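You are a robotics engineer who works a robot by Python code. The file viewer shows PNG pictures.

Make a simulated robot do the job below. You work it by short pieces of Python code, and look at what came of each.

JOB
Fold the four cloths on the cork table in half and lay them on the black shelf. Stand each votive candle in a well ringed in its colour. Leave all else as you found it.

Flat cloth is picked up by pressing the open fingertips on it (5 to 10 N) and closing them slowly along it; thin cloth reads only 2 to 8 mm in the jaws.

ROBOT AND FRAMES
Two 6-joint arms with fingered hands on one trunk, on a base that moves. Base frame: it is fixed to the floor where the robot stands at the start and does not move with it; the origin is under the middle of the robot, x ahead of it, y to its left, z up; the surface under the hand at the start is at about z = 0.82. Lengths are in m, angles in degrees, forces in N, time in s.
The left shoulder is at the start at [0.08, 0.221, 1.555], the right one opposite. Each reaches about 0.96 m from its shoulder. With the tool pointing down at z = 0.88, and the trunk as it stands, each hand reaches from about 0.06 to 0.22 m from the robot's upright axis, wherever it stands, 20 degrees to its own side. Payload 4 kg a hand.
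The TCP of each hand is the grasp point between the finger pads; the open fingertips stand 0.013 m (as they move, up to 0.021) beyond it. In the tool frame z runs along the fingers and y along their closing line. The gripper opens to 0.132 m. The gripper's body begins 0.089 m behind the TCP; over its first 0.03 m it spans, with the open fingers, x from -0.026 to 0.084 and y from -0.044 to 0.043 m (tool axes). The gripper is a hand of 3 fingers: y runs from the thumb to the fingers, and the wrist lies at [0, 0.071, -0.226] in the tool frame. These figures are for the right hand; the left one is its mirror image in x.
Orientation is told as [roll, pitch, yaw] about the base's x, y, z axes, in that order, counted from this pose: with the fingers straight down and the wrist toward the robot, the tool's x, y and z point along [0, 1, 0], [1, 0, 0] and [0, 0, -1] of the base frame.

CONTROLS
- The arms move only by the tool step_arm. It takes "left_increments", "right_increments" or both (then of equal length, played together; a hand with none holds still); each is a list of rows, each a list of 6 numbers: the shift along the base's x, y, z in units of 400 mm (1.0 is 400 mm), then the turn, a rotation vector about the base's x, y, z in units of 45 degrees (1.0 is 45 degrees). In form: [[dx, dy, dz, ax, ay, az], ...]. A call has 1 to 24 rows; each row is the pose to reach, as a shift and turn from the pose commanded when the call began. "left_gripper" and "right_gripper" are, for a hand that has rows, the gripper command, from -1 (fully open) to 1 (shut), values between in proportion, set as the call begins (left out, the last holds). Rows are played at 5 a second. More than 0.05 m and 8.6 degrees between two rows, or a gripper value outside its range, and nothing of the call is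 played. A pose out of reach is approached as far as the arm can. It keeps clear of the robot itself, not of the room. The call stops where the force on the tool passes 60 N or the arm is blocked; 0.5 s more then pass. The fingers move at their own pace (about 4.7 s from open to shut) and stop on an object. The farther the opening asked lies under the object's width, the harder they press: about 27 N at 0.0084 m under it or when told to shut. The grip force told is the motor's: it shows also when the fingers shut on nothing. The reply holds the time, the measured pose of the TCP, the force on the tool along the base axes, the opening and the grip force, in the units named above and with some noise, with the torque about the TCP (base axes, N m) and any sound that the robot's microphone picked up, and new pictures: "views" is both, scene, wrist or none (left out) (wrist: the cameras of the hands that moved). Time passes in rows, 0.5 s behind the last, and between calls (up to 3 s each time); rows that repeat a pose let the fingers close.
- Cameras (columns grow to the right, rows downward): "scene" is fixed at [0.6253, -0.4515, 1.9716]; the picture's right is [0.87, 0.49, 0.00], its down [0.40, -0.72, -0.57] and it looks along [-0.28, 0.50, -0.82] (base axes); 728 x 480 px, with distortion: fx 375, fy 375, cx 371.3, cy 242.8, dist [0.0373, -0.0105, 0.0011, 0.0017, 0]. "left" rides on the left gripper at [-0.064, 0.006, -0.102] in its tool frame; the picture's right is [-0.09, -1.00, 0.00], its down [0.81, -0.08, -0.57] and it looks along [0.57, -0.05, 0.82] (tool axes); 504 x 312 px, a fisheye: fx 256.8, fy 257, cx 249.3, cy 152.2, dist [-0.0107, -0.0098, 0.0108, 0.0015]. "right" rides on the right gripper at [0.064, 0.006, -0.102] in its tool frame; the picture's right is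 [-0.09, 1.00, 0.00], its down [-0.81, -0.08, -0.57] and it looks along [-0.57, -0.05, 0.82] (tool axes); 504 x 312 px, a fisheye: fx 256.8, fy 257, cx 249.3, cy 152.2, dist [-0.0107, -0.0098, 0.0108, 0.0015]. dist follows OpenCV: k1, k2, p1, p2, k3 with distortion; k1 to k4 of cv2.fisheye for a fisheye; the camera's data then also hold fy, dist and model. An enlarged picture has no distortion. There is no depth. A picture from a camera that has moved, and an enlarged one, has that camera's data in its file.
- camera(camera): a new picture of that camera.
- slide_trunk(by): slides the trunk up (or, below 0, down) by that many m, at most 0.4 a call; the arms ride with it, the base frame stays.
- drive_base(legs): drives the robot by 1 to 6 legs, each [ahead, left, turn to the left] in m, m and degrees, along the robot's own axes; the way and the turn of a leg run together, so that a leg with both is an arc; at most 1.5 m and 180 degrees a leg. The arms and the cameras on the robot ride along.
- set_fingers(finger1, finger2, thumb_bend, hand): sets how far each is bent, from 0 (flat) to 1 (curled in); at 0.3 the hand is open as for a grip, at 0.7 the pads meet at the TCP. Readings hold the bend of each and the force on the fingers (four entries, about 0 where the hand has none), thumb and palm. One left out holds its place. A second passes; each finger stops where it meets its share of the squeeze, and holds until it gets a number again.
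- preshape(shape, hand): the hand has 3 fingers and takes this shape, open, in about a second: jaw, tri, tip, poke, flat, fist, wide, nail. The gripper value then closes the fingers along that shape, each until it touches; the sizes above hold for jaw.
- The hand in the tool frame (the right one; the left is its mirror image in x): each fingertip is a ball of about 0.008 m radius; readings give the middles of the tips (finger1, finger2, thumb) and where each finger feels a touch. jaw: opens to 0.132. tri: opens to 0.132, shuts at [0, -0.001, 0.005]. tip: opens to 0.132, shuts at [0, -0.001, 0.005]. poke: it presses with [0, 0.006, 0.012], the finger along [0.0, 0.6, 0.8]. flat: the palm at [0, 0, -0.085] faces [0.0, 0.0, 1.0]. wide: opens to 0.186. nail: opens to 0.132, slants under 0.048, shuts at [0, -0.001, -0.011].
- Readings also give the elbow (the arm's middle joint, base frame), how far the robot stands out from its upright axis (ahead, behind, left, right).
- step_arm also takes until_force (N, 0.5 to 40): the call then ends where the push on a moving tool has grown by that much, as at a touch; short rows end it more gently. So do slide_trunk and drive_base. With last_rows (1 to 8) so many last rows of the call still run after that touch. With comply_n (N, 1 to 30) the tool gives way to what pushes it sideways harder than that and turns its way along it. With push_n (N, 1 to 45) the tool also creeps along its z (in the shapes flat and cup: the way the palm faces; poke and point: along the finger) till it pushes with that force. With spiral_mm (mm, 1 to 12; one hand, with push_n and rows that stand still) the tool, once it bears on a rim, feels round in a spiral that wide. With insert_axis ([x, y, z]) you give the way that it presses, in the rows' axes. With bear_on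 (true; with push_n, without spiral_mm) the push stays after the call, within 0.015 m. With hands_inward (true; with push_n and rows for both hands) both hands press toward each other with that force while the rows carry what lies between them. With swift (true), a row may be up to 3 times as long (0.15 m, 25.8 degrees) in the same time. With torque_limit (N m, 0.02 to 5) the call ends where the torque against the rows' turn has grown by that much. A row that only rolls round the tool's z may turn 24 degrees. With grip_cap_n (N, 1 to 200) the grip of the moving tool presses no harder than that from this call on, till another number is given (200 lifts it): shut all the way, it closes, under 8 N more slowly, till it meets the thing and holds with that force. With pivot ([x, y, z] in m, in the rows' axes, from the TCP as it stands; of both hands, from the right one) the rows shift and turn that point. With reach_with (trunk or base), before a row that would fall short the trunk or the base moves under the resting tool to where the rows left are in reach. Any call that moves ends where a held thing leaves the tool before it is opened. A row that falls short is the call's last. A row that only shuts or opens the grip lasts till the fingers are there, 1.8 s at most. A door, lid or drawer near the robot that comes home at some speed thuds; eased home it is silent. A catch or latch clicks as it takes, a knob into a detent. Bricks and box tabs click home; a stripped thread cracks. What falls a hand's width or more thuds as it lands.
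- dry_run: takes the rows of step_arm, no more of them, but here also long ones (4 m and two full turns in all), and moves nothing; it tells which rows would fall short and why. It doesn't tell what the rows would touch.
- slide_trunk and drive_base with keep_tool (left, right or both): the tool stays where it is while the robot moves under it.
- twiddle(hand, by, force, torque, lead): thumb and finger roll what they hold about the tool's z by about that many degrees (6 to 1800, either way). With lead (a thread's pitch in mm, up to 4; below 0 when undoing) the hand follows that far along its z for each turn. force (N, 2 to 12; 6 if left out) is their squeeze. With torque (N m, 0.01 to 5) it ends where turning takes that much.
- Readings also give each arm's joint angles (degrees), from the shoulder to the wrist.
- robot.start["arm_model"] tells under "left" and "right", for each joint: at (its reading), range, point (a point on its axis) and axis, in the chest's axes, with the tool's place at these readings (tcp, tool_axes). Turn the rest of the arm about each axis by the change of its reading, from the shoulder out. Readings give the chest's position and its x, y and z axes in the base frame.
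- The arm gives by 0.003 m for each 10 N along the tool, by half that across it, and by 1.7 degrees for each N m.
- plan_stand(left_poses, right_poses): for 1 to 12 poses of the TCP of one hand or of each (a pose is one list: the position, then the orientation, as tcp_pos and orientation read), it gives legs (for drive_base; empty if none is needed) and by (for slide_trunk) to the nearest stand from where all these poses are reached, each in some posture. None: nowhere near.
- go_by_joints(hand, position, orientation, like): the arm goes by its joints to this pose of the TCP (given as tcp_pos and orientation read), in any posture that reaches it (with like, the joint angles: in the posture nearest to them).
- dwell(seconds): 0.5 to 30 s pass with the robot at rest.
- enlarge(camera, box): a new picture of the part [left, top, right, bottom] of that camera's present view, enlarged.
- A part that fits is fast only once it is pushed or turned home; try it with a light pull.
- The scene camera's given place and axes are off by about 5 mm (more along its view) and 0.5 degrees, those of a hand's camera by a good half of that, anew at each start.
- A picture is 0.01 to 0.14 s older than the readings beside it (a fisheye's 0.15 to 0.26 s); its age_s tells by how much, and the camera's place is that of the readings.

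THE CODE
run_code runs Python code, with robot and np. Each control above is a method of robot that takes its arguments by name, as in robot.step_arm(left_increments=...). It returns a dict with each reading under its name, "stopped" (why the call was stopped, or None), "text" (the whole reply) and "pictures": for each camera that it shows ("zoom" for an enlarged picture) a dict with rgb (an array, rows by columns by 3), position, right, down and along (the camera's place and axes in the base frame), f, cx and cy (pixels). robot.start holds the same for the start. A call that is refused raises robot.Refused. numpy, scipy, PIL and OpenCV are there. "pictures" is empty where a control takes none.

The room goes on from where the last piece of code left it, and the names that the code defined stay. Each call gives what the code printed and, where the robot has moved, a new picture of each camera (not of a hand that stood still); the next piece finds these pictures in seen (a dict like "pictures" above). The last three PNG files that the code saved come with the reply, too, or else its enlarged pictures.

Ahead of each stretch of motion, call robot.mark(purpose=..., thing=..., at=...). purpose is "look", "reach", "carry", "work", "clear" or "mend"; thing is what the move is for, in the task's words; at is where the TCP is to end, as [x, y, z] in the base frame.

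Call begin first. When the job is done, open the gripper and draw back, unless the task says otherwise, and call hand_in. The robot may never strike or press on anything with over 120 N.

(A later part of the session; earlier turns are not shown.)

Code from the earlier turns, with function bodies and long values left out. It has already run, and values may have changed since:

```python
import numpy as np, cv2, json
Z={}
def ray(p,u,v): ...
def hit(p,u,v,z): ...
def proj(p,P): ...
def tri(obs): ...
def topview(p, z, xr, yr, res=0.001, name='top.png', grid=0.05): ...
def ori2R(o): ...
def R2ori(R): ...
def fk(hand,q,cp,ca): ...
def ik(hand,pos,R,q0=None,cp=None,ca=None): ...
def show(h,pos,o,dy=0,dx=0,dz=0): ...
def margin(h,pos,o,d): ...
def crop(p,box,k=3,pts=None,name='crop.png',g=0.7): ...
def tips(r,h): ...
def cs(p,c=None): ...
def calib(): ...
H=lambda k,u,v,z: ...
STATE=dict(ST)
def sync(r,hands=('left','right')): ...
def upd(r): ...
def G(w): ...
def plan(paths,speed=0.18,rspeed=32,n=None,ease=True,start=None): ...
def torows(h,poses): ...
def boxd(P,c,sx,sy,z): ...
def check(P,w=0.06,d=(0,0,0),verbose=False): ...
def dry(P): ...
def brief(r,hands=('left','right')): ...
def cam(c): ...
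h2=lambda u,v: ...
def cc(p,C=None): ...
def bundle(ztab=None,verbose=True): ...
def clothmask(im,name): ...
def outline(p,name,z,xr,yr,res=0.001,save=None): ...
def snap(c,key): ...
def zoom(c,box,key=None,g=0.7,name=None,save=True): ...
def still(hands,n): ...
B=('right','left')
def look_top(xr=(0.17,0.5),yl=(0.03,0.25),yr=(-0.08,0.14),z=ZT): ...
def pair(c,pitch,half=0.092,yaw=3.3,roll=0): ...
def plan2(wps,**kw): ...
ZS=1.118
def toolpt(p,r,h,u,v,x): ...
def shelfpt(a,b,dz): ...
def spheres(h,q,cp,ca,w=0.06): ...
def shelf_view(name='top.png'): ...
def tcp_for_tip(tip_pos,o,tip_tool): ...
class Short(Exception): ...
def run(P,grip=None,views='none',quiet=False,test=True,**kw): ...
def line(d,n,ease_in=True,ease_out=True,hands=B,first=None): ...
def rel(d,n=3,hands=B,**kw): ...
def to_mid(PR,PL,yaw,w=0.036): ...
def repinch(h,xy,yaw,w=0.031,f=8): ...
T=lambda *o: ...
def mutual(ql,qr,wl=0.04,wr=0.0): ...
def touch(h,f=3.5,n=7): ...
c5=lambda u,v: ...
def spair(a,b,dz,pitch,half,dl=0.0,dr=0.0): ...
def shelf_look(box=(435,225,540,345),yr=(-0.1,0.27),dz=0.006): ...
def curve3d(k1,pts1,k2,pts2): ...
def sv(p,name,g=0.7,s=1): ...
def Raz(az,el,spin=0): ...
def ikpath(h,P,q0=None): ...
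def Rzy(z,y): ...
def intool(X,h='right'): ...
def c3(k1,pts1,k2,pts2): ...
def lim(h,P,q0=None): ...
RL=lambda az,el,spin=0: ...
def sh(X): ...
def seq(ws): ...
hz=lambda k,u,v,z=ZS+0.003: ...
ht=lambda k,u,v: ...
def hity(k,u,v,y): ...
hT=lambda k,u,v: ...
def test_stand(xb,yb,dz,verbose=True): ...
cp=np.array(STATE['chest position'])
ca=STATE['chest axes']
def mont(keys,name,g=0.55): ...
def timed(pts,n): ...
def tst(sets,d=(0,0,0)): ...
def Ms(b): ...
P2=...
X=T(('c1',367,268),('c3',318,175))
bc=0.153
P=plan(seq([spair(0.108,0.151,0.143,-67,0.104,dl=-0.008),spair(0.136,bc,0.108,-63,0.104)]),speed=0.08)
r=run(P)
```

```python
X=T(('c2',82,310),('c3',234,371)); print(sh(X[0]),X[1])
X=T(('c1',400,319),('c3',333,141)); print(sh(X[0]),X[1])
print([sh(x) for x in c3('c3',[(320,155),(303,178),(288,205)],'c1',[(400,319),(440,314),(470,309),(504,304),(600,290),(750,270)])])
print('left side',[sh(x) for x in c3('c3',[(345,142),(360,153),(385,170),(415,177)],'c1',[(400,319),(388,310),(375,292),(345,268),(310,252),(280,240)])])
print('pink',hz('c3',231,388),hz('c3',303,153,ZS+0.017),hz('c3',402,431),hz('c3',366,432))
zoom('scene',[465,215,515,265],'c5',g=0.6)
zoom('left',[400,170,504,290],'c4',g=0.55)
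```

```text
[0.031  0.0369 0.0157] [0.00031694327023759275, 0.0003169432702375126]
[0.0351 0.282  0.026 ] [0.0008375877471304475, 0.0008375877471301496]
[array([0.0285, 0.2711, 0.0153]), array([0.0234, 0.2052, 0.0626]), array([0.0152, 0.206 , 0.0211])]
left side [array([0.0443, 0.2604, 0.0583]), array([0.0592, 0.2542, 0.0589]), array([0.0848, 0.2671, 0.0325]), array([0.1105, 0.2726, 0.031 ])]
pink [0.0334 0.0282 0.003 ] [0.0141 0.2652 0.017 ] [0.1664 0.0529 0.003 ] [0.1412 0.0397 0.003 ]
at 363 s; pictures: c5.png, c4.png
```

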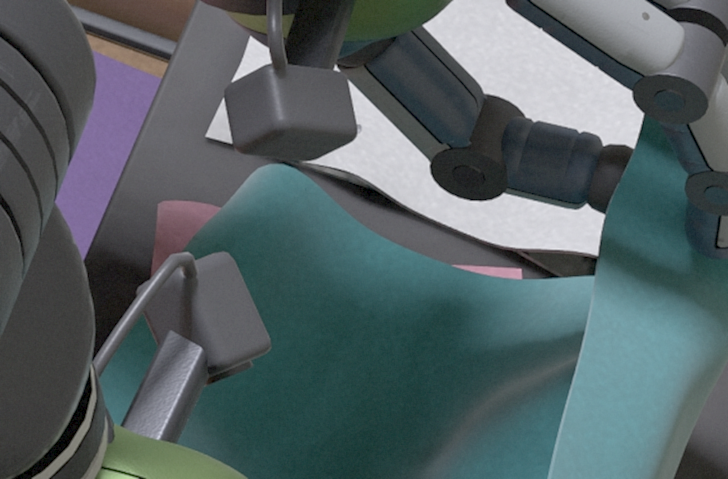

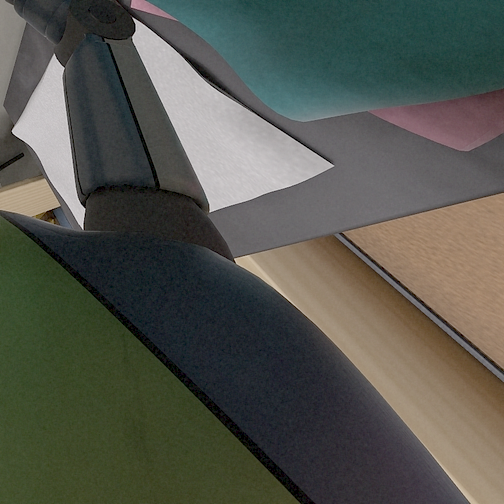

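```python
zoom('scene',[440,290,490,335],'c5',g=0.6)
zoom('right',[0,170,90,260],'c6',g=0.55)
zoom('left',[435,200,504,270],'c4',g=0.5)
```

```text
at 363 s; pictures: c5.png, c6.png, c4.png
```

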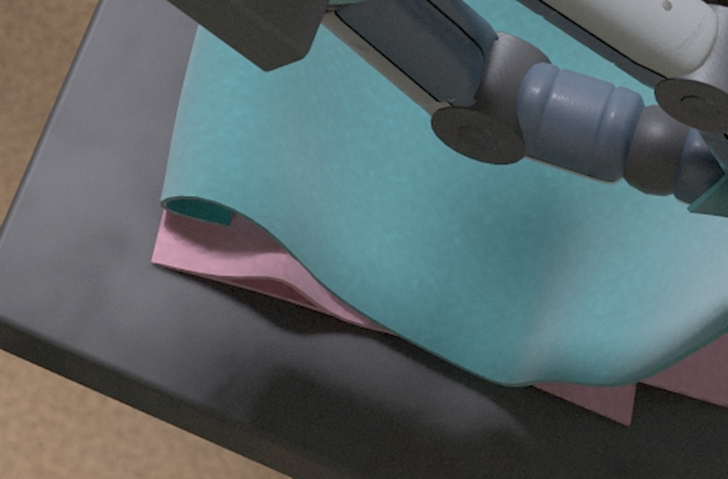

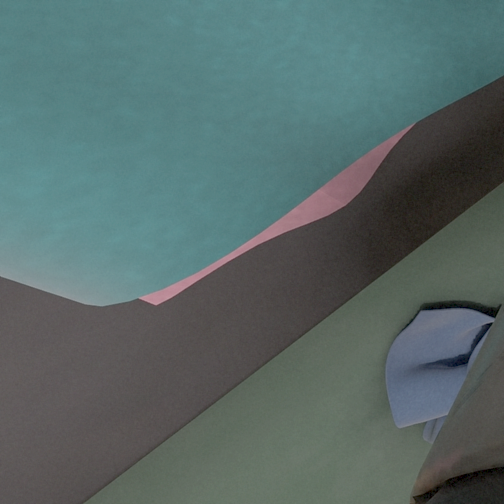

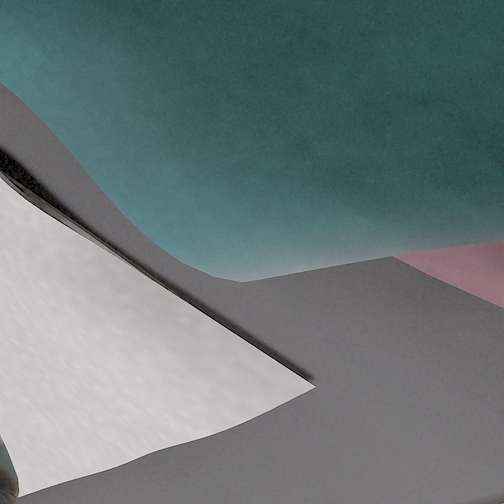

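```python
bc=0.148
robot.mark(purpose='mend',thing='teal cloth: free its tucked edge',at=spair(0.0,bc,0.29,-86,0.104)['right'][0].tolist())
P=plan(seq([spair(0.085,0.151,0.18,-71,0.104,dl=-0.005),spair(0.04,bc,0.255,-80,0.104,dl=-0.015),spair(0.0,bc,0.29,-86,0.1035,dl=-0.025)]),speed=0.11); lim('left',P); lim('right',P)
r=run(P); print(r['right_fingertips'],r['left_fingertips'])
robot.dwell(seconds=0.5)
zoom('left',[400,0,504,312],'c1',g=0.6)
zoom('right',[0,0,100,312],'c2',g=0.6)
zoom('scene',[410,160,570,320],'c3',g=0.7)
```

```text
left err 0.0 elbow 33.0 101.0 q5 -99.0 -76.0 q4 -17.0 -6.0 maxstep 9.0 end [-21.  42.   0. 101. -17. -99.  15.]
right err 0.0 elbow 44.0 102.0 q5 -98.0 -81.0 q4 -2.0 -2.0 maxstep 8.0 end [ -5.  42.   0. 102.  -2. -98.   1.]
t 366.3 stopped None
  right [0.5613, -0.0327, 1.4072] [0.4, -85.9, 2.8] F [-4.3, -0.5, 0.2] w 0.0 gf 26.8 ff [0.0, 0.1, 0.0, 0.1, 0.0, 0.1] | cmd [ 0.5614 -0.0326  1.408 ]
  left [0.5248, 0.1725, 1.4066] [2.3, -85.7, 0.9] F [-0.9, 1.0, -1.4] w 0.0 gf 27.1 ff [0.0, 0.0, 0.0, 0.1, 0.1, 0.0] | cmd [0.5246 0.1726 1.408 ]
[[0.0116, 0.0054, 0.0048], [-0.0122, 0.0034, 0.0053], [0.0, -0.0028, 0.0042]] [[-0.012, 0.0032, 0.0052], [0.0123, 0.0035, 0.0057], [-0.0005, -0.0052, 0.004]]
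at 367 s; pictures: scene, right, left, c1.png, c2.png, c3.png
```

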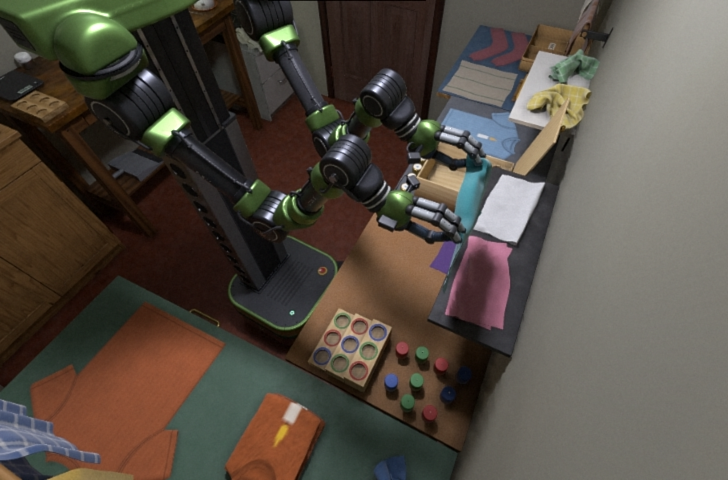

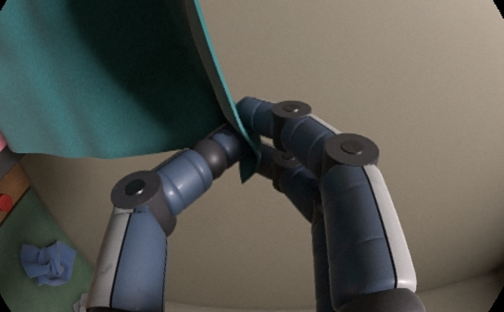

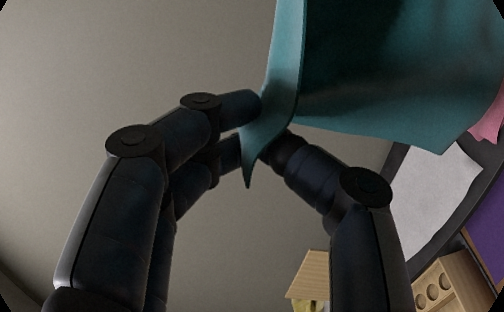

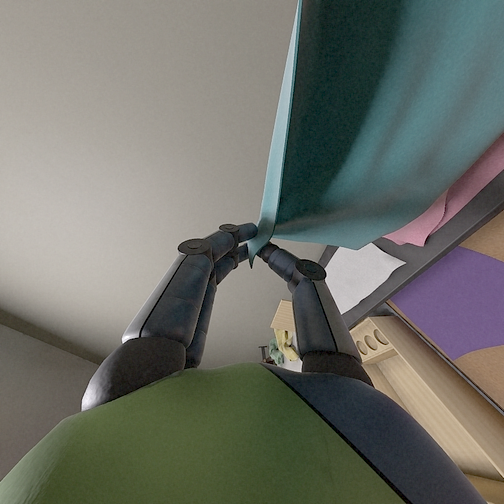

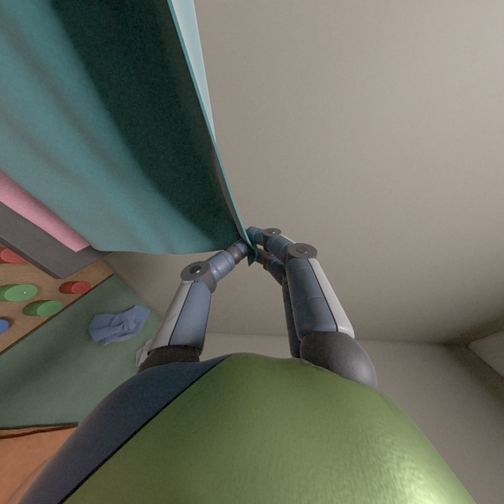

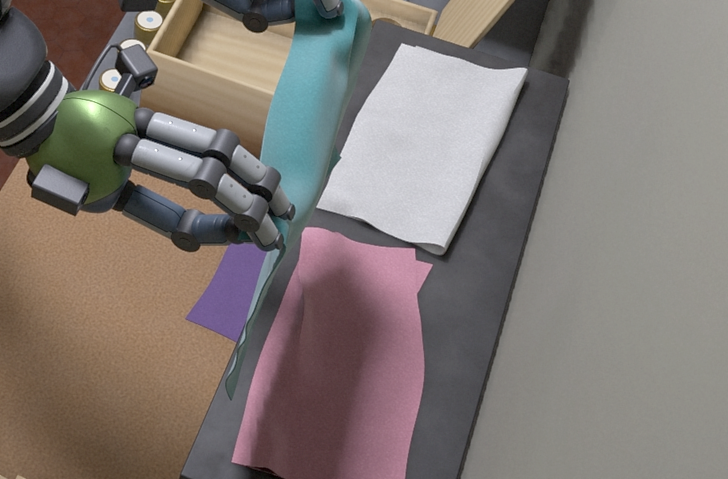

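```python
X=T(('c2',94,250),('c3',231,400)); print(sh(X[0]),X[1])
X=T(('c1',357,250),('c3',341,156)); print(sh(X[0]),X[1])
for z in (0.06,0.075,0.09):
    print(z,[hz('c1',*p,ZS+z) for p in [(357,250),(400,229),(440,197),(470,165),(504,134)]],[hz('c2',*p,ZS+z) for p in [(0,170),(40,200),(70,230),(94,250)]])
```

```text
[0.0158 0.0398 0.0777] [0.0008279701950772165, 0.0008279701950770111]
[0.0231 0.2819 0.1077] [0.0012540338721713413, 0.0012540338721714693]
0.06 [array([0.0602, 0.3057, 0.06  ]), array([0.0262, 0.2439, 0.06  ]), array([0.0165, 0.1975, 0.06  ]), array([0.0165, 0.1661, 0.06  ]), array([0.0135, 0.1429, 0.06  ])] [array([0.0187, 0.1296, 0.06  ]), array([0.0231, 0.1021, 0.06  ]), array([0.0218, 0.0666, 0.06  ]), array([0.0239, 0.0341, 0.06  ])]
0.075 [array([0.0488, 0.2986, 0.075 ]), array([0.017 , 0.2406, 0.075 ]), array([0.0079, 0.1972, 0.075 ]), array([0.0079, 0.1677, 0.075 ]), array([0.0051, 0.146 , 0.075 ])] [array([0.0115, 0.1283, 0.075 ]), array([0.0156, 0.1025, 0.075 ]), array([0.0144, 0.0691, 0.075 ]), array([0.0164, 0.0386, 0.075 ])]
0.09 [array([0.0375, 0.2915, 0.09  ]), array([0.0077, 0.2374, 0.09  ]), array([-0.0007,  0.1968,  0.09  ]), array([-0.0008,  0.1694,  0.09  ]), array([-0.0033,  0.1491,  0.09  ])] [array([0.0043, 0.127 , 0.09  ]), array([0.0082, 0.1029, 0.09  ]), array([0.007 , 0.0717, 0.09  ]), array([0.0089, 0.0432, 0.09  ])]
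at 367 s; pictures: none, as the robot has not moved
```

```python
bc=0.148
robot.mark(purpose='work',thing='teal cloth: lay its lower half on the black shelf',at=spair(0.14,bc,0.11,-63,0.104)['right'][0].tolist())
P=plan(seq([spair(0.010,bc,0.245,-79,0.103,dl=-0.033),spair(0.038,bc,0.214,-75,0.1025,dl=-0.036),spair(0.072,0.149,0.184,-71,0.103,dl=-0.027),spair(0.095,0.15,0.16,-69,0.1035,dl=-0.016)]),speed=0.08); lim('left',P); lim('right',P)
r=run(P); print(r['right_fingertips'],r['left_fingertips'])
zoom('left',[400,0,504,312],'c1',g=0.6)
zoom('right',[0,0,100,312],'c2',g=0.6)
zoom('scene',[425,200,555,335],'c3',g=0.7)
```

```text
left err 0.0 elbow 65.0 100.0 q5 -102.0 -90.0 q4 -17.0 -9.0 maxstep 4.0 end [-16.  53.   0.  65.  -9. -90.  17.]
right err 0.0 elbow 67.0 102.0 q5 -100.0 -90.0 q4 -2.0 -2.0 maxstep 4.0 end [ -5.  52.   0.  67.  -2. -90.   2.]
t 371.4 stopped None
  right [0.6557, -0.0247, 1.2771] [0.4, -69.1, 2.7] F [-4.0, -1.8, 0.5] w 0.0 gf 26.9 ff [0.0, 0.0, 0.0, 0.1, 0.0, 0.0] | cmd [ 0.6562 -0.0251  1.278 ]
  left [0.6286, 0.1807, 1.2769] [-0.2, -68.9, 3.3] F [-1.3, 0.4, -0.8] w 0.0 gf 27.0 ff [0.0, 0.1, 0.0, 0.0, 0.0, 0.0] | cmd [0.6283 0.1806 1.278 ]
[[0.0116, 0.0054, 0.0048], [-0.0122, 0.0034, 0.0053], [0.0, -0.0028, 0.0042]] [[-0.012, 0.0032, 0.0052], [0.0123, 0.0035, 0.0057], [-0.0003, -0.0034, 0.0044]]
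at 372 s; pictures: scene, right, left, c1.png, c2.png, c3.png
```

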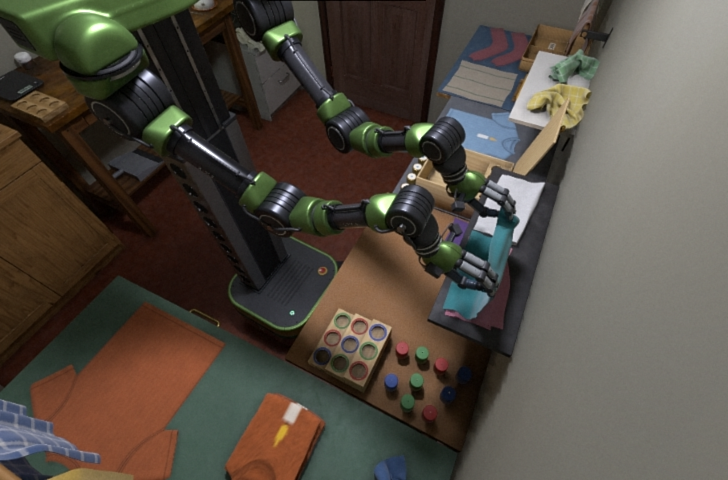

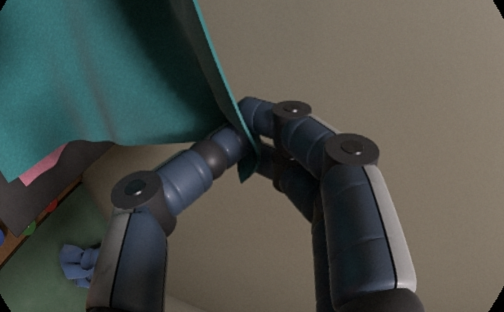

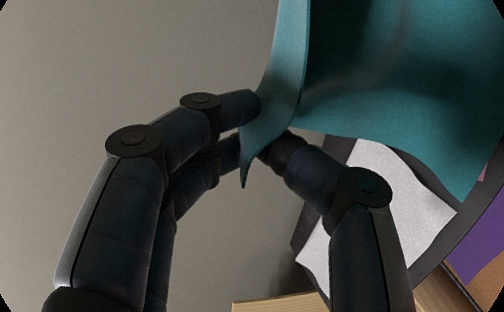

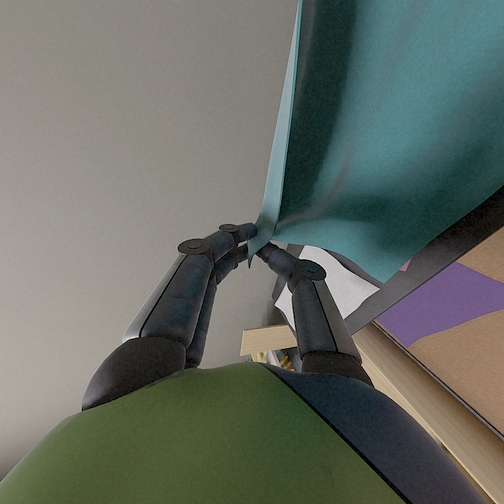

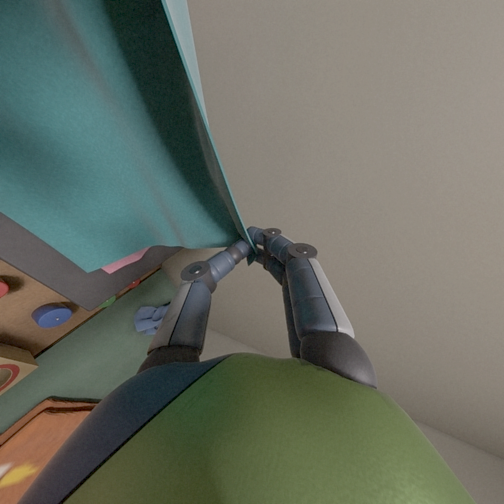

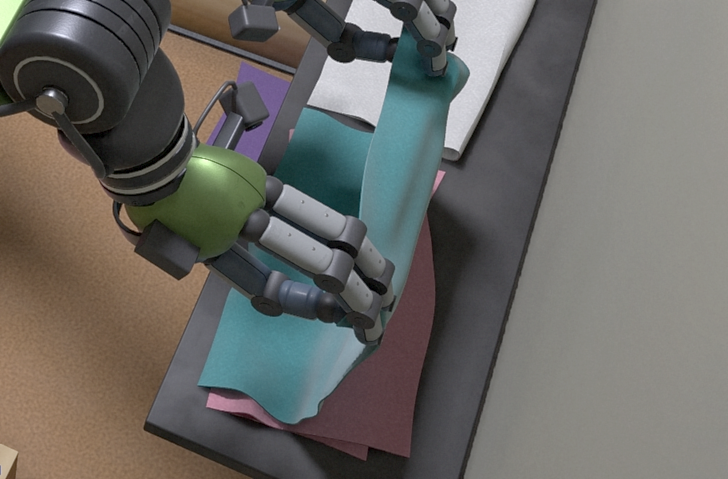

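```python
print(sh(T(('c2',88,273),('c3',198,386))[0]),sh(T(('c1',384,283),('c3',300,107))[0]))
P=plan(seq([spair(0.136,0.153,0.113,-63,0.104,dl=-0.002)]),speed=0.08)
r=run(P)
zoom('left',[400,0,504,312],'c1',g=0.6)
zoom('right',[0,0,100,312],'c2',g=0.6)
zoom('scene',[425,200,555,335],'c3',g=0.7)
```

```text
[0.0229 0.039  0.0051] [0.0145 0.2798 0.0267]
t 373.7 stopped None
  right [0.6971, -0.0194, 1.2297] [0.4, -62.8, 3.0] F [-3.1, -1.4, 0.2] w 0.0 gf 27.1 ff [0.0, 0.0, 0.0, 0.0, 0.1, 0.0] | cmd [ 0.697  -0.0203  1.231 ]
  left [0.6839, 0.1883, 1.2291] [-0.2, -63.0, 3.3] F [-1.1, 0.3, -1.0] w 0.0 gf 26.8 ff [0.0, 0.0, 0.0, 0.1, 0.0, 0.0] | cmd [0.683  0.1873 1.231 ]
at 374 s; pictures: scene, right, left, c1.png, c2.png, c3.png
```

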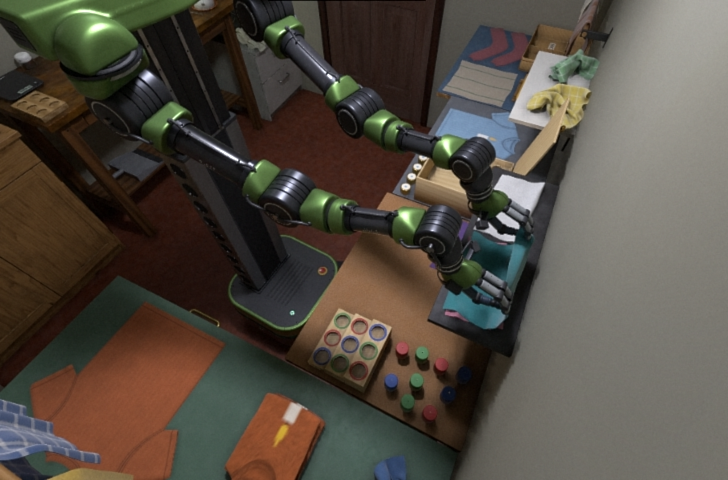

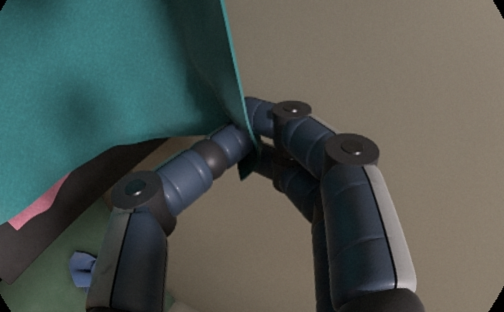

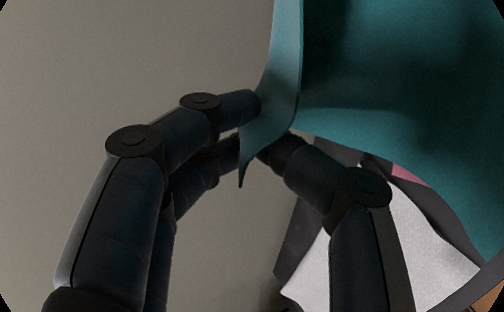

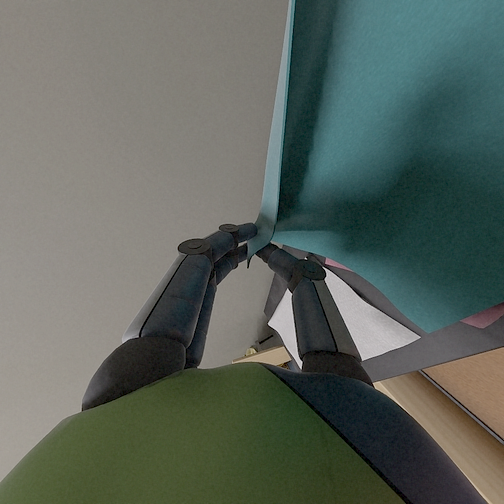

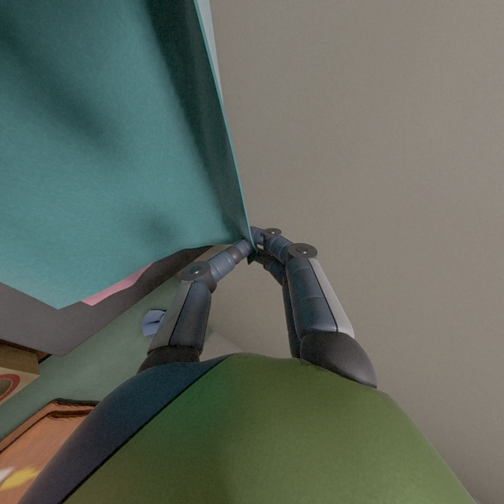

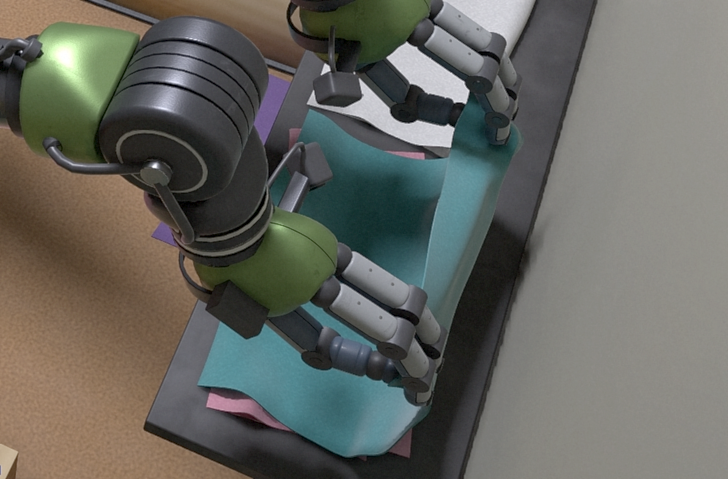

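```python
print(sh(T(('c2',57,309),('c3',198,386))[0]),sh(T(('c1',426,334),('c3',310,109))[0]))
def sp2(a,b,dz,pitch,half,dl=0.0,dzl=0.0):
    w=spair(a,b,dz,pitch,half,dl=dl); return {'right':w['right'],'left':(w['left'][0]+[0,0,dzl],w['left'][1])}
bc=0.1595
P=plan(seq([sp2(0.118,0.156,0.094,-58,0.104,dzl=0.002),sp2(0.087,0.158,0.064,-51,0.104,dzl=0.006),sp2(0.054,bc,0.04,-45,0.1035,dzl=0.010)]),speed=0.07)
lim('left',P); lim('right',P); check(P,0)
robot.mark(purpose='work',thing='teal cloth: fold the upper half onto the lower',at=P['right'][-1][0].tolist())
r=run(P); print(r['right_fingertips'],r['left_fingertips'])
zoom('left',[150,0,504,312],'c1',g=0.6)
zoom('right',[0,0,350,312],'c2',g=0.6)
zoom('scene',[425,200,555,335],'c3',g=0.7)
```

```text
[0.0229 0.04   0.0034] [0.0216 0.2808 0.0271]
left err 0.0 elbow 30.0 46.0 q5 -99.0 -76.0 q4 -6.0 -1.0 maxstep 3.0 end [-14.  59.   0.  46.  -1. -99.  17.]
right err 0.0 elbow 40.0 51.0 q5 -102.0 -81.0 q4 -1.0 -1.0 maxstep 3.0 end [  -6.   56.    0.   51.   -1. -102.    2.]
right 10 rows; err 0.0000 0.0 wristmargin 11.7 {'shelf': (0.015, 9.0, 'thumb'), 'box': (0.523, 9.0, 'cam'), 'wall': (0.055, 0.0, 'fing')} q end [  -6.   54.    0.   54.   -1. -103.    2.]
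left 10 rows; err 0.0000 0.0 wristmargin 14.3 {'shelf': (0.025, 9.0, 'thumb'), 'box': (0.363, 9.0, 'elbow'), 'wall': (0.056, 0.0, 'fing')} q end [ -14.   57.    0.   49.   -1. -101.   17.]
t 377.0 stopped None
  right [0.6142, -0.0172, 1.1572] [-0.1, -45.0, 3.2] F [-1.6, -1.8, 0.1] w 0.0 gf 27.4 ff [0.1, 0.0, 0.0, 0.1, 0.0, 0.0] | cmd [ 0.6147 -0.018   1.158 ]
  left [0.603, 0.1895, 1.1678] [-0.1, -44.8, 3.0] F [-0.5, 0.1, -1.3] w 0.0 gf 26.9 ff [0.1, 0.0, 0.0, 0.0, 0.0, 0.0] | cmd [0.6028 0.1887 1.168 ]
[[0.0116, 0.0054, 0.0048], [-0.0122, 0.0034, 0.0053], [0.0, -0.0028, 0.0042]] [[-0.0125, 0.0028, 0.0066], [0.0123, 0.0035, 0.0057], [0.0001, -0.0038, 0.0029]]
at 377 s; pictures: scene, right, left, c1.png, c2.png, c3.png
```

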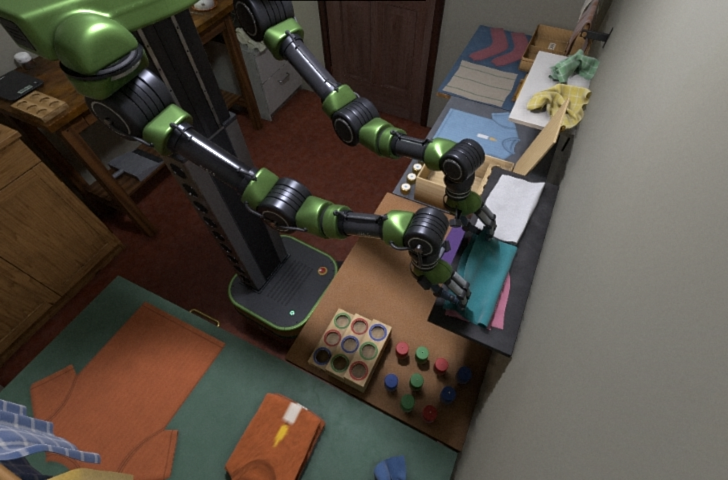

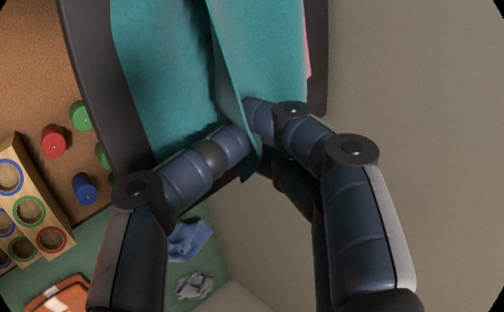

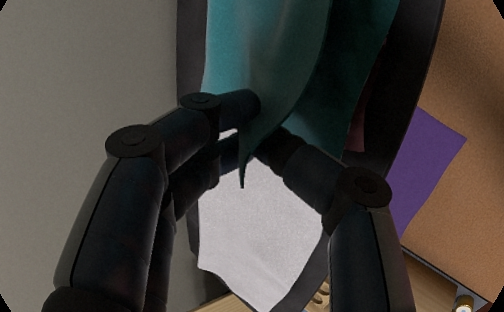

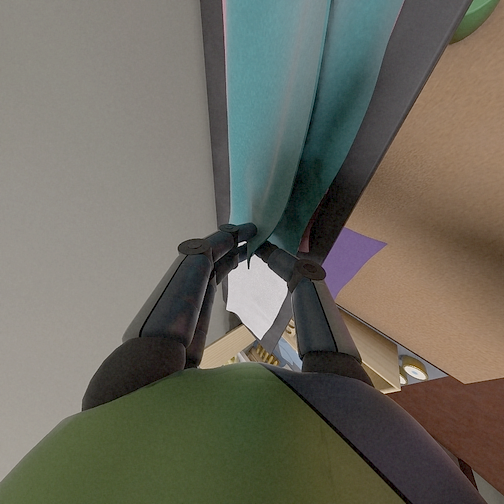

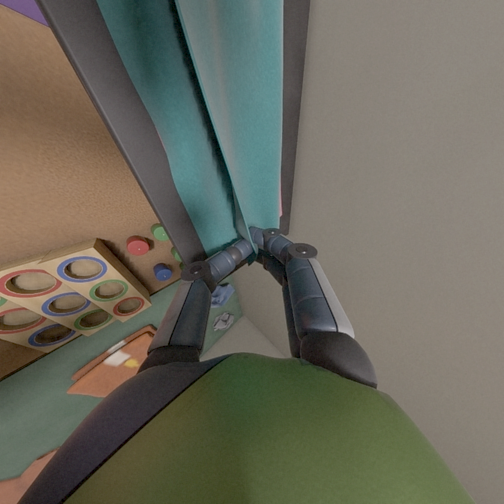

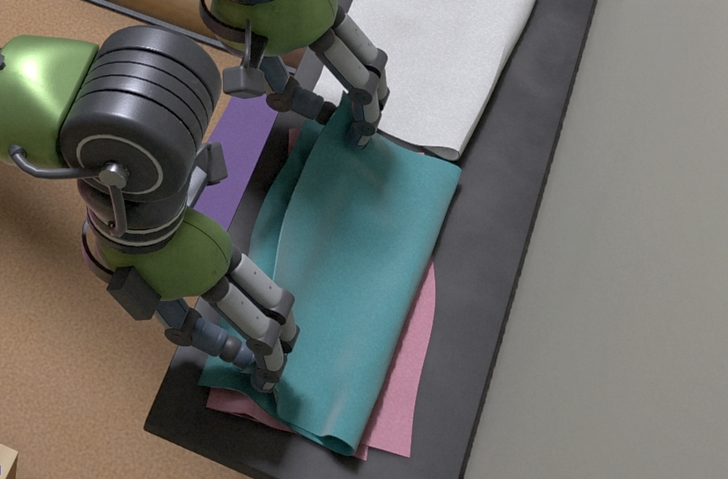

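```python
print('upper',[sh(x).tolist() for x in c3('c3',[(330,118),(308,158),(287,205),(276,255)],'c1',[(258,248),(280,218),(298,170),(312,100),(322,40),(330,0),(355,-120),(400,-320)])])
print('lower',[sh(x).tolist() for x in c3('c3',[(300,130),(285,165),(262,205),(250,245)],'c1',[(296,256),(305,228),(330,190),(355,130),(385,50),(402,0),(450,-120),(520,-300)])])
print('upper R',[sh(x).tolist() for x in c3('c3',[(276,255),(275,285)],'c2',[(252,250),(243,200),(225,150),(200,80),(178,0),(150,-100)])])
```

```text
upper [[0.0378, 0.2552, 0.0574], [0.034, 0.2271, 0.04], [0.0329, 0.1827, 0.0383], [0.0387, 0.142, 0.035]]
lower [[0.0205, 0.2674, 0.0155], [0.0203, 0.2338, 0.0127], [0.016, 0.1936, 0.0108], [0.019, 0.1625, 0.0024]]
upper R [[0.0387, 0.1347, 0.0465], [0.0456, 0.112, 0.0463]]
at 377 s; pictures: none, as the robot has not moved
```

```python
P=plan(seq([sp2(0.051,bc,0.046,-46,0.104,dzl=0.010)]),n=6,ease=False)
P2=plan(seq([sp2(0.03,bc,0.048,-47,0.1075,dzl=0.009),sp2(-0.005,bc,0.05,-51,0.109,dzl=0.007),sp2(-0.045,bc,0.055,-56,0.109,dzl=0.004)]),speed=0.08,start={h:P[h][-1] for h in B})
PP={h:P[h]+P2[h] for h in B}; lim('left',PP); lim('right',PP)
robot.mark(purpose='clear',thing='teal cloth',at=PP['right'][-1][0].tolist())
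r=run(PP,grip=G(0.028))
zoom('left',[150,0,504,312],'c1',g=0.6)
zoom('right',[0,0,350,312],'c2',g=0.6)
zoom('scene',[425,200,555,335],'c3',g=0.7)
```

```text
left err 0.0 elbow 46.0 89.0 q5 -108.0 -99.0 q4 -5.0 -1.0 maxstep 6.0 end [ -18.   35.    0.   89.   -5. -108.   19.]
right err 0.0 elbow 52.0 93.0 q5 -110.0 -102.0 q4 -2.0 -1.0 maxstep 6.0 end [  -6.   32.    0.   93.   -2. -110.    2.]
t 381.2 stopped None
  right [0.5155, -0.0285, 1.1723] [-0.3, -56.0, 3.3] F [-2.4, -1.9, 0.0] w 0.0291 gf 0.0 ff [0.0, 0.0, 0.1, 0.1, 0.0, 0.0] | cmd [ 0.5162 -0.0292  1.173 ]
  left [0.5032, 0.1889, 1.1766] [-0.1, -55.9, 3.2] F [-0.4, 0.5, -0.8] w 0.0287 gf 0.0 ff [0.0, 0.1, 0.0, 0.0, 0.0, 0.0] | cmd [0.5036 0.1885 1.177 ]
at 381 s; pictures: scene, right, left, c1.png, c2.png, c3.png
```

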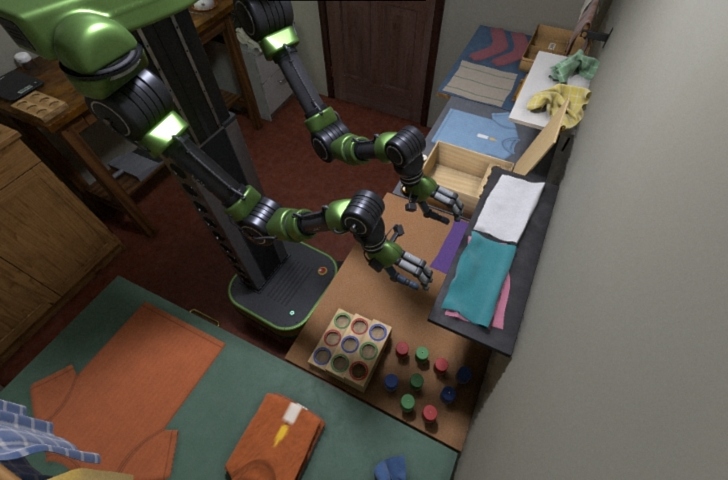

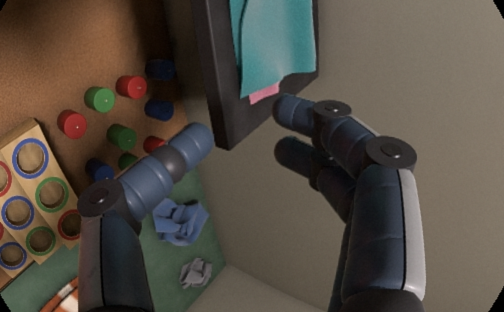

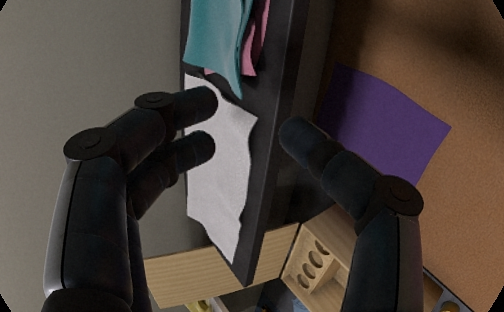

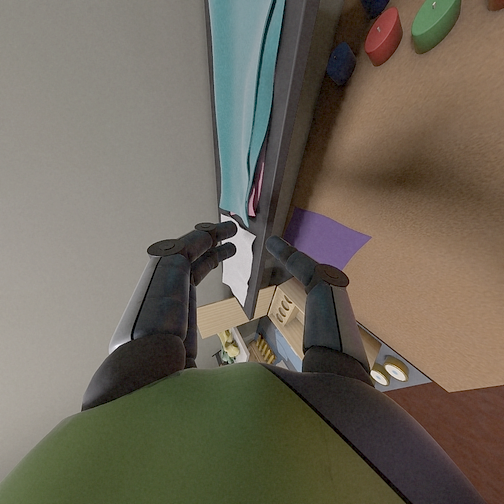

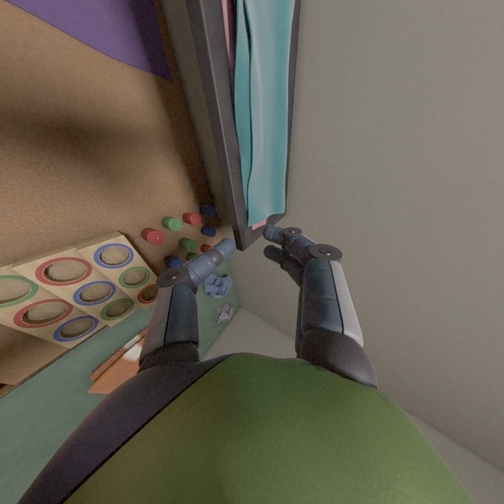

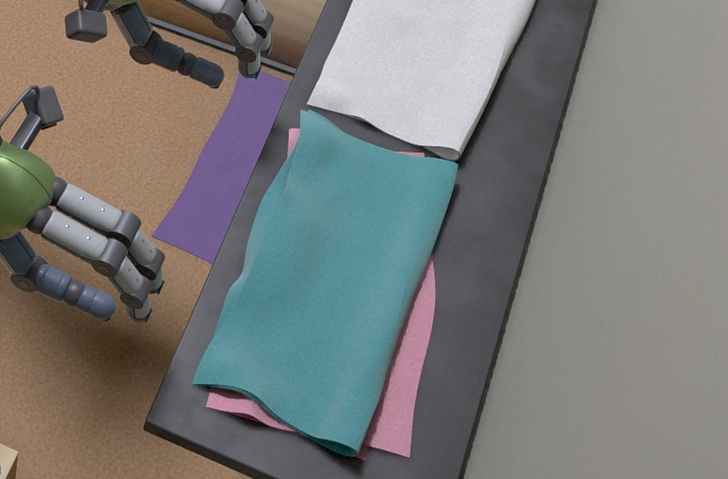

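```python
zoom('left',[300,50,470,220],'g1',g=0.5)
th=np.array([0,-0.016,0.004])
oR=[0,-31,28]; oL=[0,-31,3.3]
def dragw(xr,yr,xl,yl,oR=oR,oL=oL,z=0.8302): return {'right':(tcp_for_tip([xr,yr,z],oR,th),oR),'left':(tcp_for_tip([xl,yl,z],oL,th),oL)}
sets={'d0':dragw(0.526,0.272,0.522,0.405),'d1':dragw(0.205,0.24,0.198,0.373),'pre':pair([0.115,0.325,0.82],-95,0.106),'bite':pair([0.165,0.325,0.82],-95,0.106)}
sets.update({k:v for k,v in Ms(0.42).items() if k in '0245'})
for d in ((0.05,0.11,0),(0.06,0.11,-0.02),(0.07,0.12,0)):
    print(d); tst(sets,d)
```

```text
(0.05, 0.11, 0)
d0       r [-21  50  12  -2 -67  -6] 0.022 l [ -6  49  12   2 -69   8] 0.003
d1       r [ -35   -8   99    1 -100    7] 0.000 l [-19 -15 104   4 -97  22] 0.000
pre      r [-89 -14  65 -63 -66 122] 0.000 l [-90 -30  73 -63 -67 133] 0.000
bite     r [-74 -13  64 -70 -55 117] 0.000 l [-43 -28  72 -91 -36 122] 0.000
0        r [ -26   38  106  -17 -101   13] 0.000 l [  -4   33  116   -4 -105    4] 0.000
2        r [-20  53  58  -8 -84  16] 0.000 l [ -2  45  73  -2 -90   4] 0.000
4        r [ -20   48   65   -3 -108   16] 0.000 l [  -2   40   78    0 -113    5] 0.000
5        r [ -24   31   97   -7 -114   18] 0.000 l [  -3   23  108   -1 -115    6] 0.002
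(0.06, 0.11, -0.02)
d0       r [-21  52  12  -2 -71  -6] 0.009 l [ -6  39  35   2 -83   8] 0.000
d1       r [ -36   -9  104    1 -104    8] 0.000 l [ -20  -17  109    4 -100   23] 0.000
pre      r [-92 -17  71 -61 -70 120] 0.000 l [-102  -33   79  -55  -76  135] 0.000
bite     r [-77 -16  71 -67 -59 113] 0.000 l [-49 -31  78 -84 -40 118] 0.000
0        r [ -26   40  108  -17 -105   12] 0.000 l [  -4   35  118   -5 -108    4] 0.000
2        r [-20  52  63  -9 -88  15] 0.000 l [ -2  45  77  -2 -93   4] 0.000
4        r [ -21   48   69   -3 -112   16] 0.000 l [  -2   40   83    0 -115    5] 0.003
5        r [ -25   30  100   -7 -115   18] 0.004 l [  -3   22  111   -1 -115    6] 0.006
(0.07, 0.12, 0)
d0       r [-20  50  12  -2 -69  -7] 0.009 l [ -7  39  32   2 -79   9] 0.000
d1       r [ -36  -11  102    1 -100    8] 0.000 l [-23 -17 106   5 -96  26] 0.000
pre      r [-96 -16  66 -60 -71 125] 0.000 l [-107  -29   73  -52  -77  139] 0.002
bite     r [-79 -15  66 -68 -59 119] 0.000 l [-62 -29  72 -79 -49 124] 0.000
0        r [ -26   36  111  -17 -104   12] 0.000 l [  -5   31  120   -6 -107    4] 0.000
2        r [-20  49  66  -8 -88  15] 0.000 l [ -3  42  78  -2 -92   5] 0.000
4        r [ -20   44   72   -3 -111   16] 0.000 l [  -3   37   84    0 -115    6] 0.001
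5        r [ -24   28  102   -7 -115   17] 0.002 l [  -5   20  112   -2 -115    7] 0.004
at 381 s; pictures: g1.png
```

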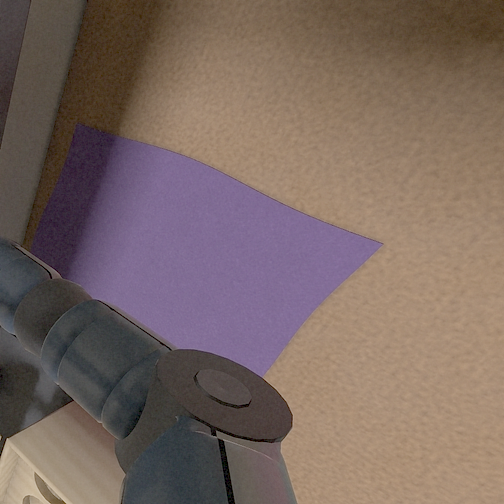

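```python
print('purple',ht('g1',383,243),ht('g1',77,124),ht('g1',310,310),ht('g1',200,167))
DV=np.array([0.115,0.105,0])
oR=[0,-32,22]; oL=[0,-32,3.3]
d0=dragw(0.527,0.268,0.522,0.408,oR,oL); print(d0)
hov={h:(d0[h][0]+[-0.075,0,0.085],[0,-38,d0[h][1][2]]) for h in B}
P=plan({'right':[([0.43,0.05,1.08],[0,-48,10]),(hov['right'][0]-DV,hov['right'][1])],'left':[([0.42,0.245,1.08],[0,-48,3.3]),(hov['left'][0]-DV,hov['left'][1])]},speed=0.18)
Ql=lim('left',P); Qr=lim('right',P); check(P,0.016); print(min(mutual(a,b,0.02,0.02) for a,b in zip(Ql,Qr)))
P2=plan({h:[(d0[h][0]+[-0.012,0,0.02],d0[h][1]),d0[h]] for h in B},speed=0.1,start={h:(hov[h][0],ori2R(hov[h][1])) for h in B})
check(P2,0.016,d=DV)
```

```text
purple [0.4656 0.2367 0.823 ] [0.7161 0.2429 0.823 ] [0.4723 0.2971 0.823 ] [0.591  0.2364 0.823 ]
{'right': (array([0.5376, 0.2723, 0.8421]), [0, -32, 22]), 'left': (array([0.5334, 0.4087, 0.8421]), [0, -32, 3.3])}
left err 0.0 elbow 90.0 100.0 q5 -111.0 -102.0 q4 -5.0 1.0 maxstep 4.0 end [  -7.    7.    0.   94.    1. -102.   10.]
right err 0.0 elbow 84.0 99.0 q5 -112.0 -101.0 q4 -2.0 -0.0 maxstep 4.0 end [ -27.   15.    0.   84.   -0. -101.    5.]
right 12 rows; err 0.0000 0.0 wristmargin 2.5 {'shelf': (0.057, 0.0, 'thumb'), 'box': (0.273, 11.0, 'cam'), 'wall': (0.235, 0.0, 'fing')} q end [ -28.   15.    0.   85.   -0. -102.    6.]
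left 12 rows; err 0.0000 0.0 wristmargin 3.5 {'shelf': (0.059, 0.0, 'thumb'), 'box': (0.141, 11.0, 'cam2'), 'wall': (0.235, 0.0, 'fing')} q end [  -7.    6.    0.   94.    1. -103.   10.]
(-0.01, 'cam', 'cam')
right 8 rows; err 0.0000 0.0 wristmargin 13.5 {'shelf': (0.022, 6.0, 'wrist'), 'box': (0.166, 4.0, 'cam'), 'wall': (0.17, 7.0, 'fing')} q end [-24.  35.   0.  40.  -0. -83.   2.]
left 8 rows; err 0.0000 0.0 wristmargin 12.5 {'shelf': (0.024, 6.0, 'wrist'), 'box': (0.024, 6.0, 'cam2'), 'wall': (0.169, 7.0, 'fing')} q end [ -6.  24.   0.  57.   2. -89.   8.]
at 381 s; pictures: none, as the robot has not moved
```

```python
oR=[16,-31,14]; oL=[0,-32,3.3]
d0=dragw(0.527,0.264,0.522,0.41,oR,oL); print(d0)
hov={'right':(d0['right'][0]+[-0.075,-0.01,0.085],[14,-37,14]),'left':(d0['left'][0]+[-0.075,0,0.085],[0,-38,3.3])}
P=plan({'right':[([0.43,0.04,1.08],[6,-49,8]),(hov['right'][0]-DV,hov['right'][1])],'left':[([0.42,0.245,1.08],[0,-49,3.3]),(hov['left'][0]-DV,hov['left'][1])]},speed=0.18)
Ql=lim('left',P); Qr=lim('right',P); check(P,0.016); print(min(mutual(a,b,0.02,0.02) for a,b in zip(Ql,Qr)))
P2=plan({h:[(d0[h][0]+[-0.012,0,0.02],d0[h][1]),d0[h]] for h in B},speed=0.1,start={h:(hov[h][0],ori2R(hov[h][1])) for h in B})
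check(P2,0.016,d=DV)
qq={h:ik(h,d0[h][0]-DV,ori2R(d0[h][1]),(Ql if h=='left' else Qr)[-1],cp,ca)[0] for h in B}; print(mutual(qq['left'],qq['right'],0.016,0.016))
```

```text
{'right': (array([0.5387, 0.2658, 0.8417]), [16, -31, 14]), 'left': (array([0.5334, 0.4107, 0.8421]), [0, -32, 3.3])}
left err 0.0 elbow 90.0 100.0 q5 -110.0 -102.0 q4 -5.0 1.0 maxstep 4.0 end [  -7.    7.    0.   94.    1. -102.   10.]
right err 0.0 elbow 85.0 100.0 q5 -111.0 -102.0 q4 -1.0 11.0 maxstep 4.0 end [ -20.   14.    0.   85.   11. -102.   -0.]
right 12 rows; err 0.0000 0.0 wristmargin 3.5 {'shelf': (0.057, 0.0, 'thumb'), 'box': (0.309, 11.0, 'cam'), 'wall': (0.235, 0.0, 'fing')} q end [ -20.   14.    0.   86.   11. -102.    0.]
left 12 rows; err 0.0000 0.0 wristmargin 4.4 {'shelf': (0.059, 0.0, 'thumb'), 'box': (0.139, 11.0, 'cam2'), 'wall': (0.235, 0.0, 'fing')} q end [  -7.    6.    0.   94.    1. -103.   10.]
(0.023, 'cam', 'cam')
right 8 rows; err 0.0000 0.0 wristmargin 13.2 {'shelf': (0.014, 6.0, 'wrist'), 'box': (0.197, 5.0, 'cam'), 'wall': (0.165, 7.0, 'fing')} q end [-18.  36.   0.  38.  12. -83.  -8.]
left 8 rows; err 0.0000 0.0 wristmargin 12.5 {'shelf': (0.024, 6.0, 'wrist'), 'box': (0.022, 6.0, 'cam2'), 'wall': (0.169, 7.0, 'fing')} q end [ -5.  24.   0.  57.   2. -89.   8.]
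(0.016, 'cam', 'cam')
at 381 s; pictures: none, as the robot has not moved
```

```python
robot.mark(purpose='reach',thing='purple cloth',at=d0['left'][0].tolist())
r=run(P,grip=G(0.016))
r=robot.drive_base(legs=[[0.115,0.105,0]]); upd(r); sync(r); print(r['stopped'],r['robot x, y, heading'],r['left_tcp_pos'],r['right_tcp_pos'])
cp=np.array(STATE['chest position']); ca=STATE['chest axes']
zoom('left',[100,0,400,200],'g2',g=0.5); zoom('right',[100,0,400,200],'g3',g=0.5); zoom('scene',[400,180,490,280],'g4',g=0.7)
for h in B: print(h,proj(cc(Z['g4']),tips(r,h)).round(0).tolist())
```

```text
t 384.9 stopped None
  right [0.3489, 0.1516, 0.9258] [13.8, -37.1, 14.2] F [-1.8, -1.6, 0.5] w 0.0156 gf 0.0 ff [0.0, 0.0, 0.1, 0.1, 0.1, 0.1] | cmd [0.3487 0.1508 0.9267]
  left [0.3428, 0.306, 0.9266] [-0.1, -38.0, 3.1] F [-0.2, 0.9, 0.1] w 0.0168 gf 0.0 ff [0.0, 0.0, 0.0, 0.0, 0.0, 0.1] | cmd [0.3434 0.3057 0.9271]
None [-0.1254, 0.2574, -0.1] [0.4565, 0.4116, 0.927] [0.4631, 0.2566, 0.9258]
right [[340.0, 298.0], [338.0, 329.0], [298.0, 321.0]]
left [[409.0, 173.0], [421.0, 151.0], [376.0, 165.0]]
at 387 s; pictures: scene, right, left, g2.png, g3.png, g4.png
```

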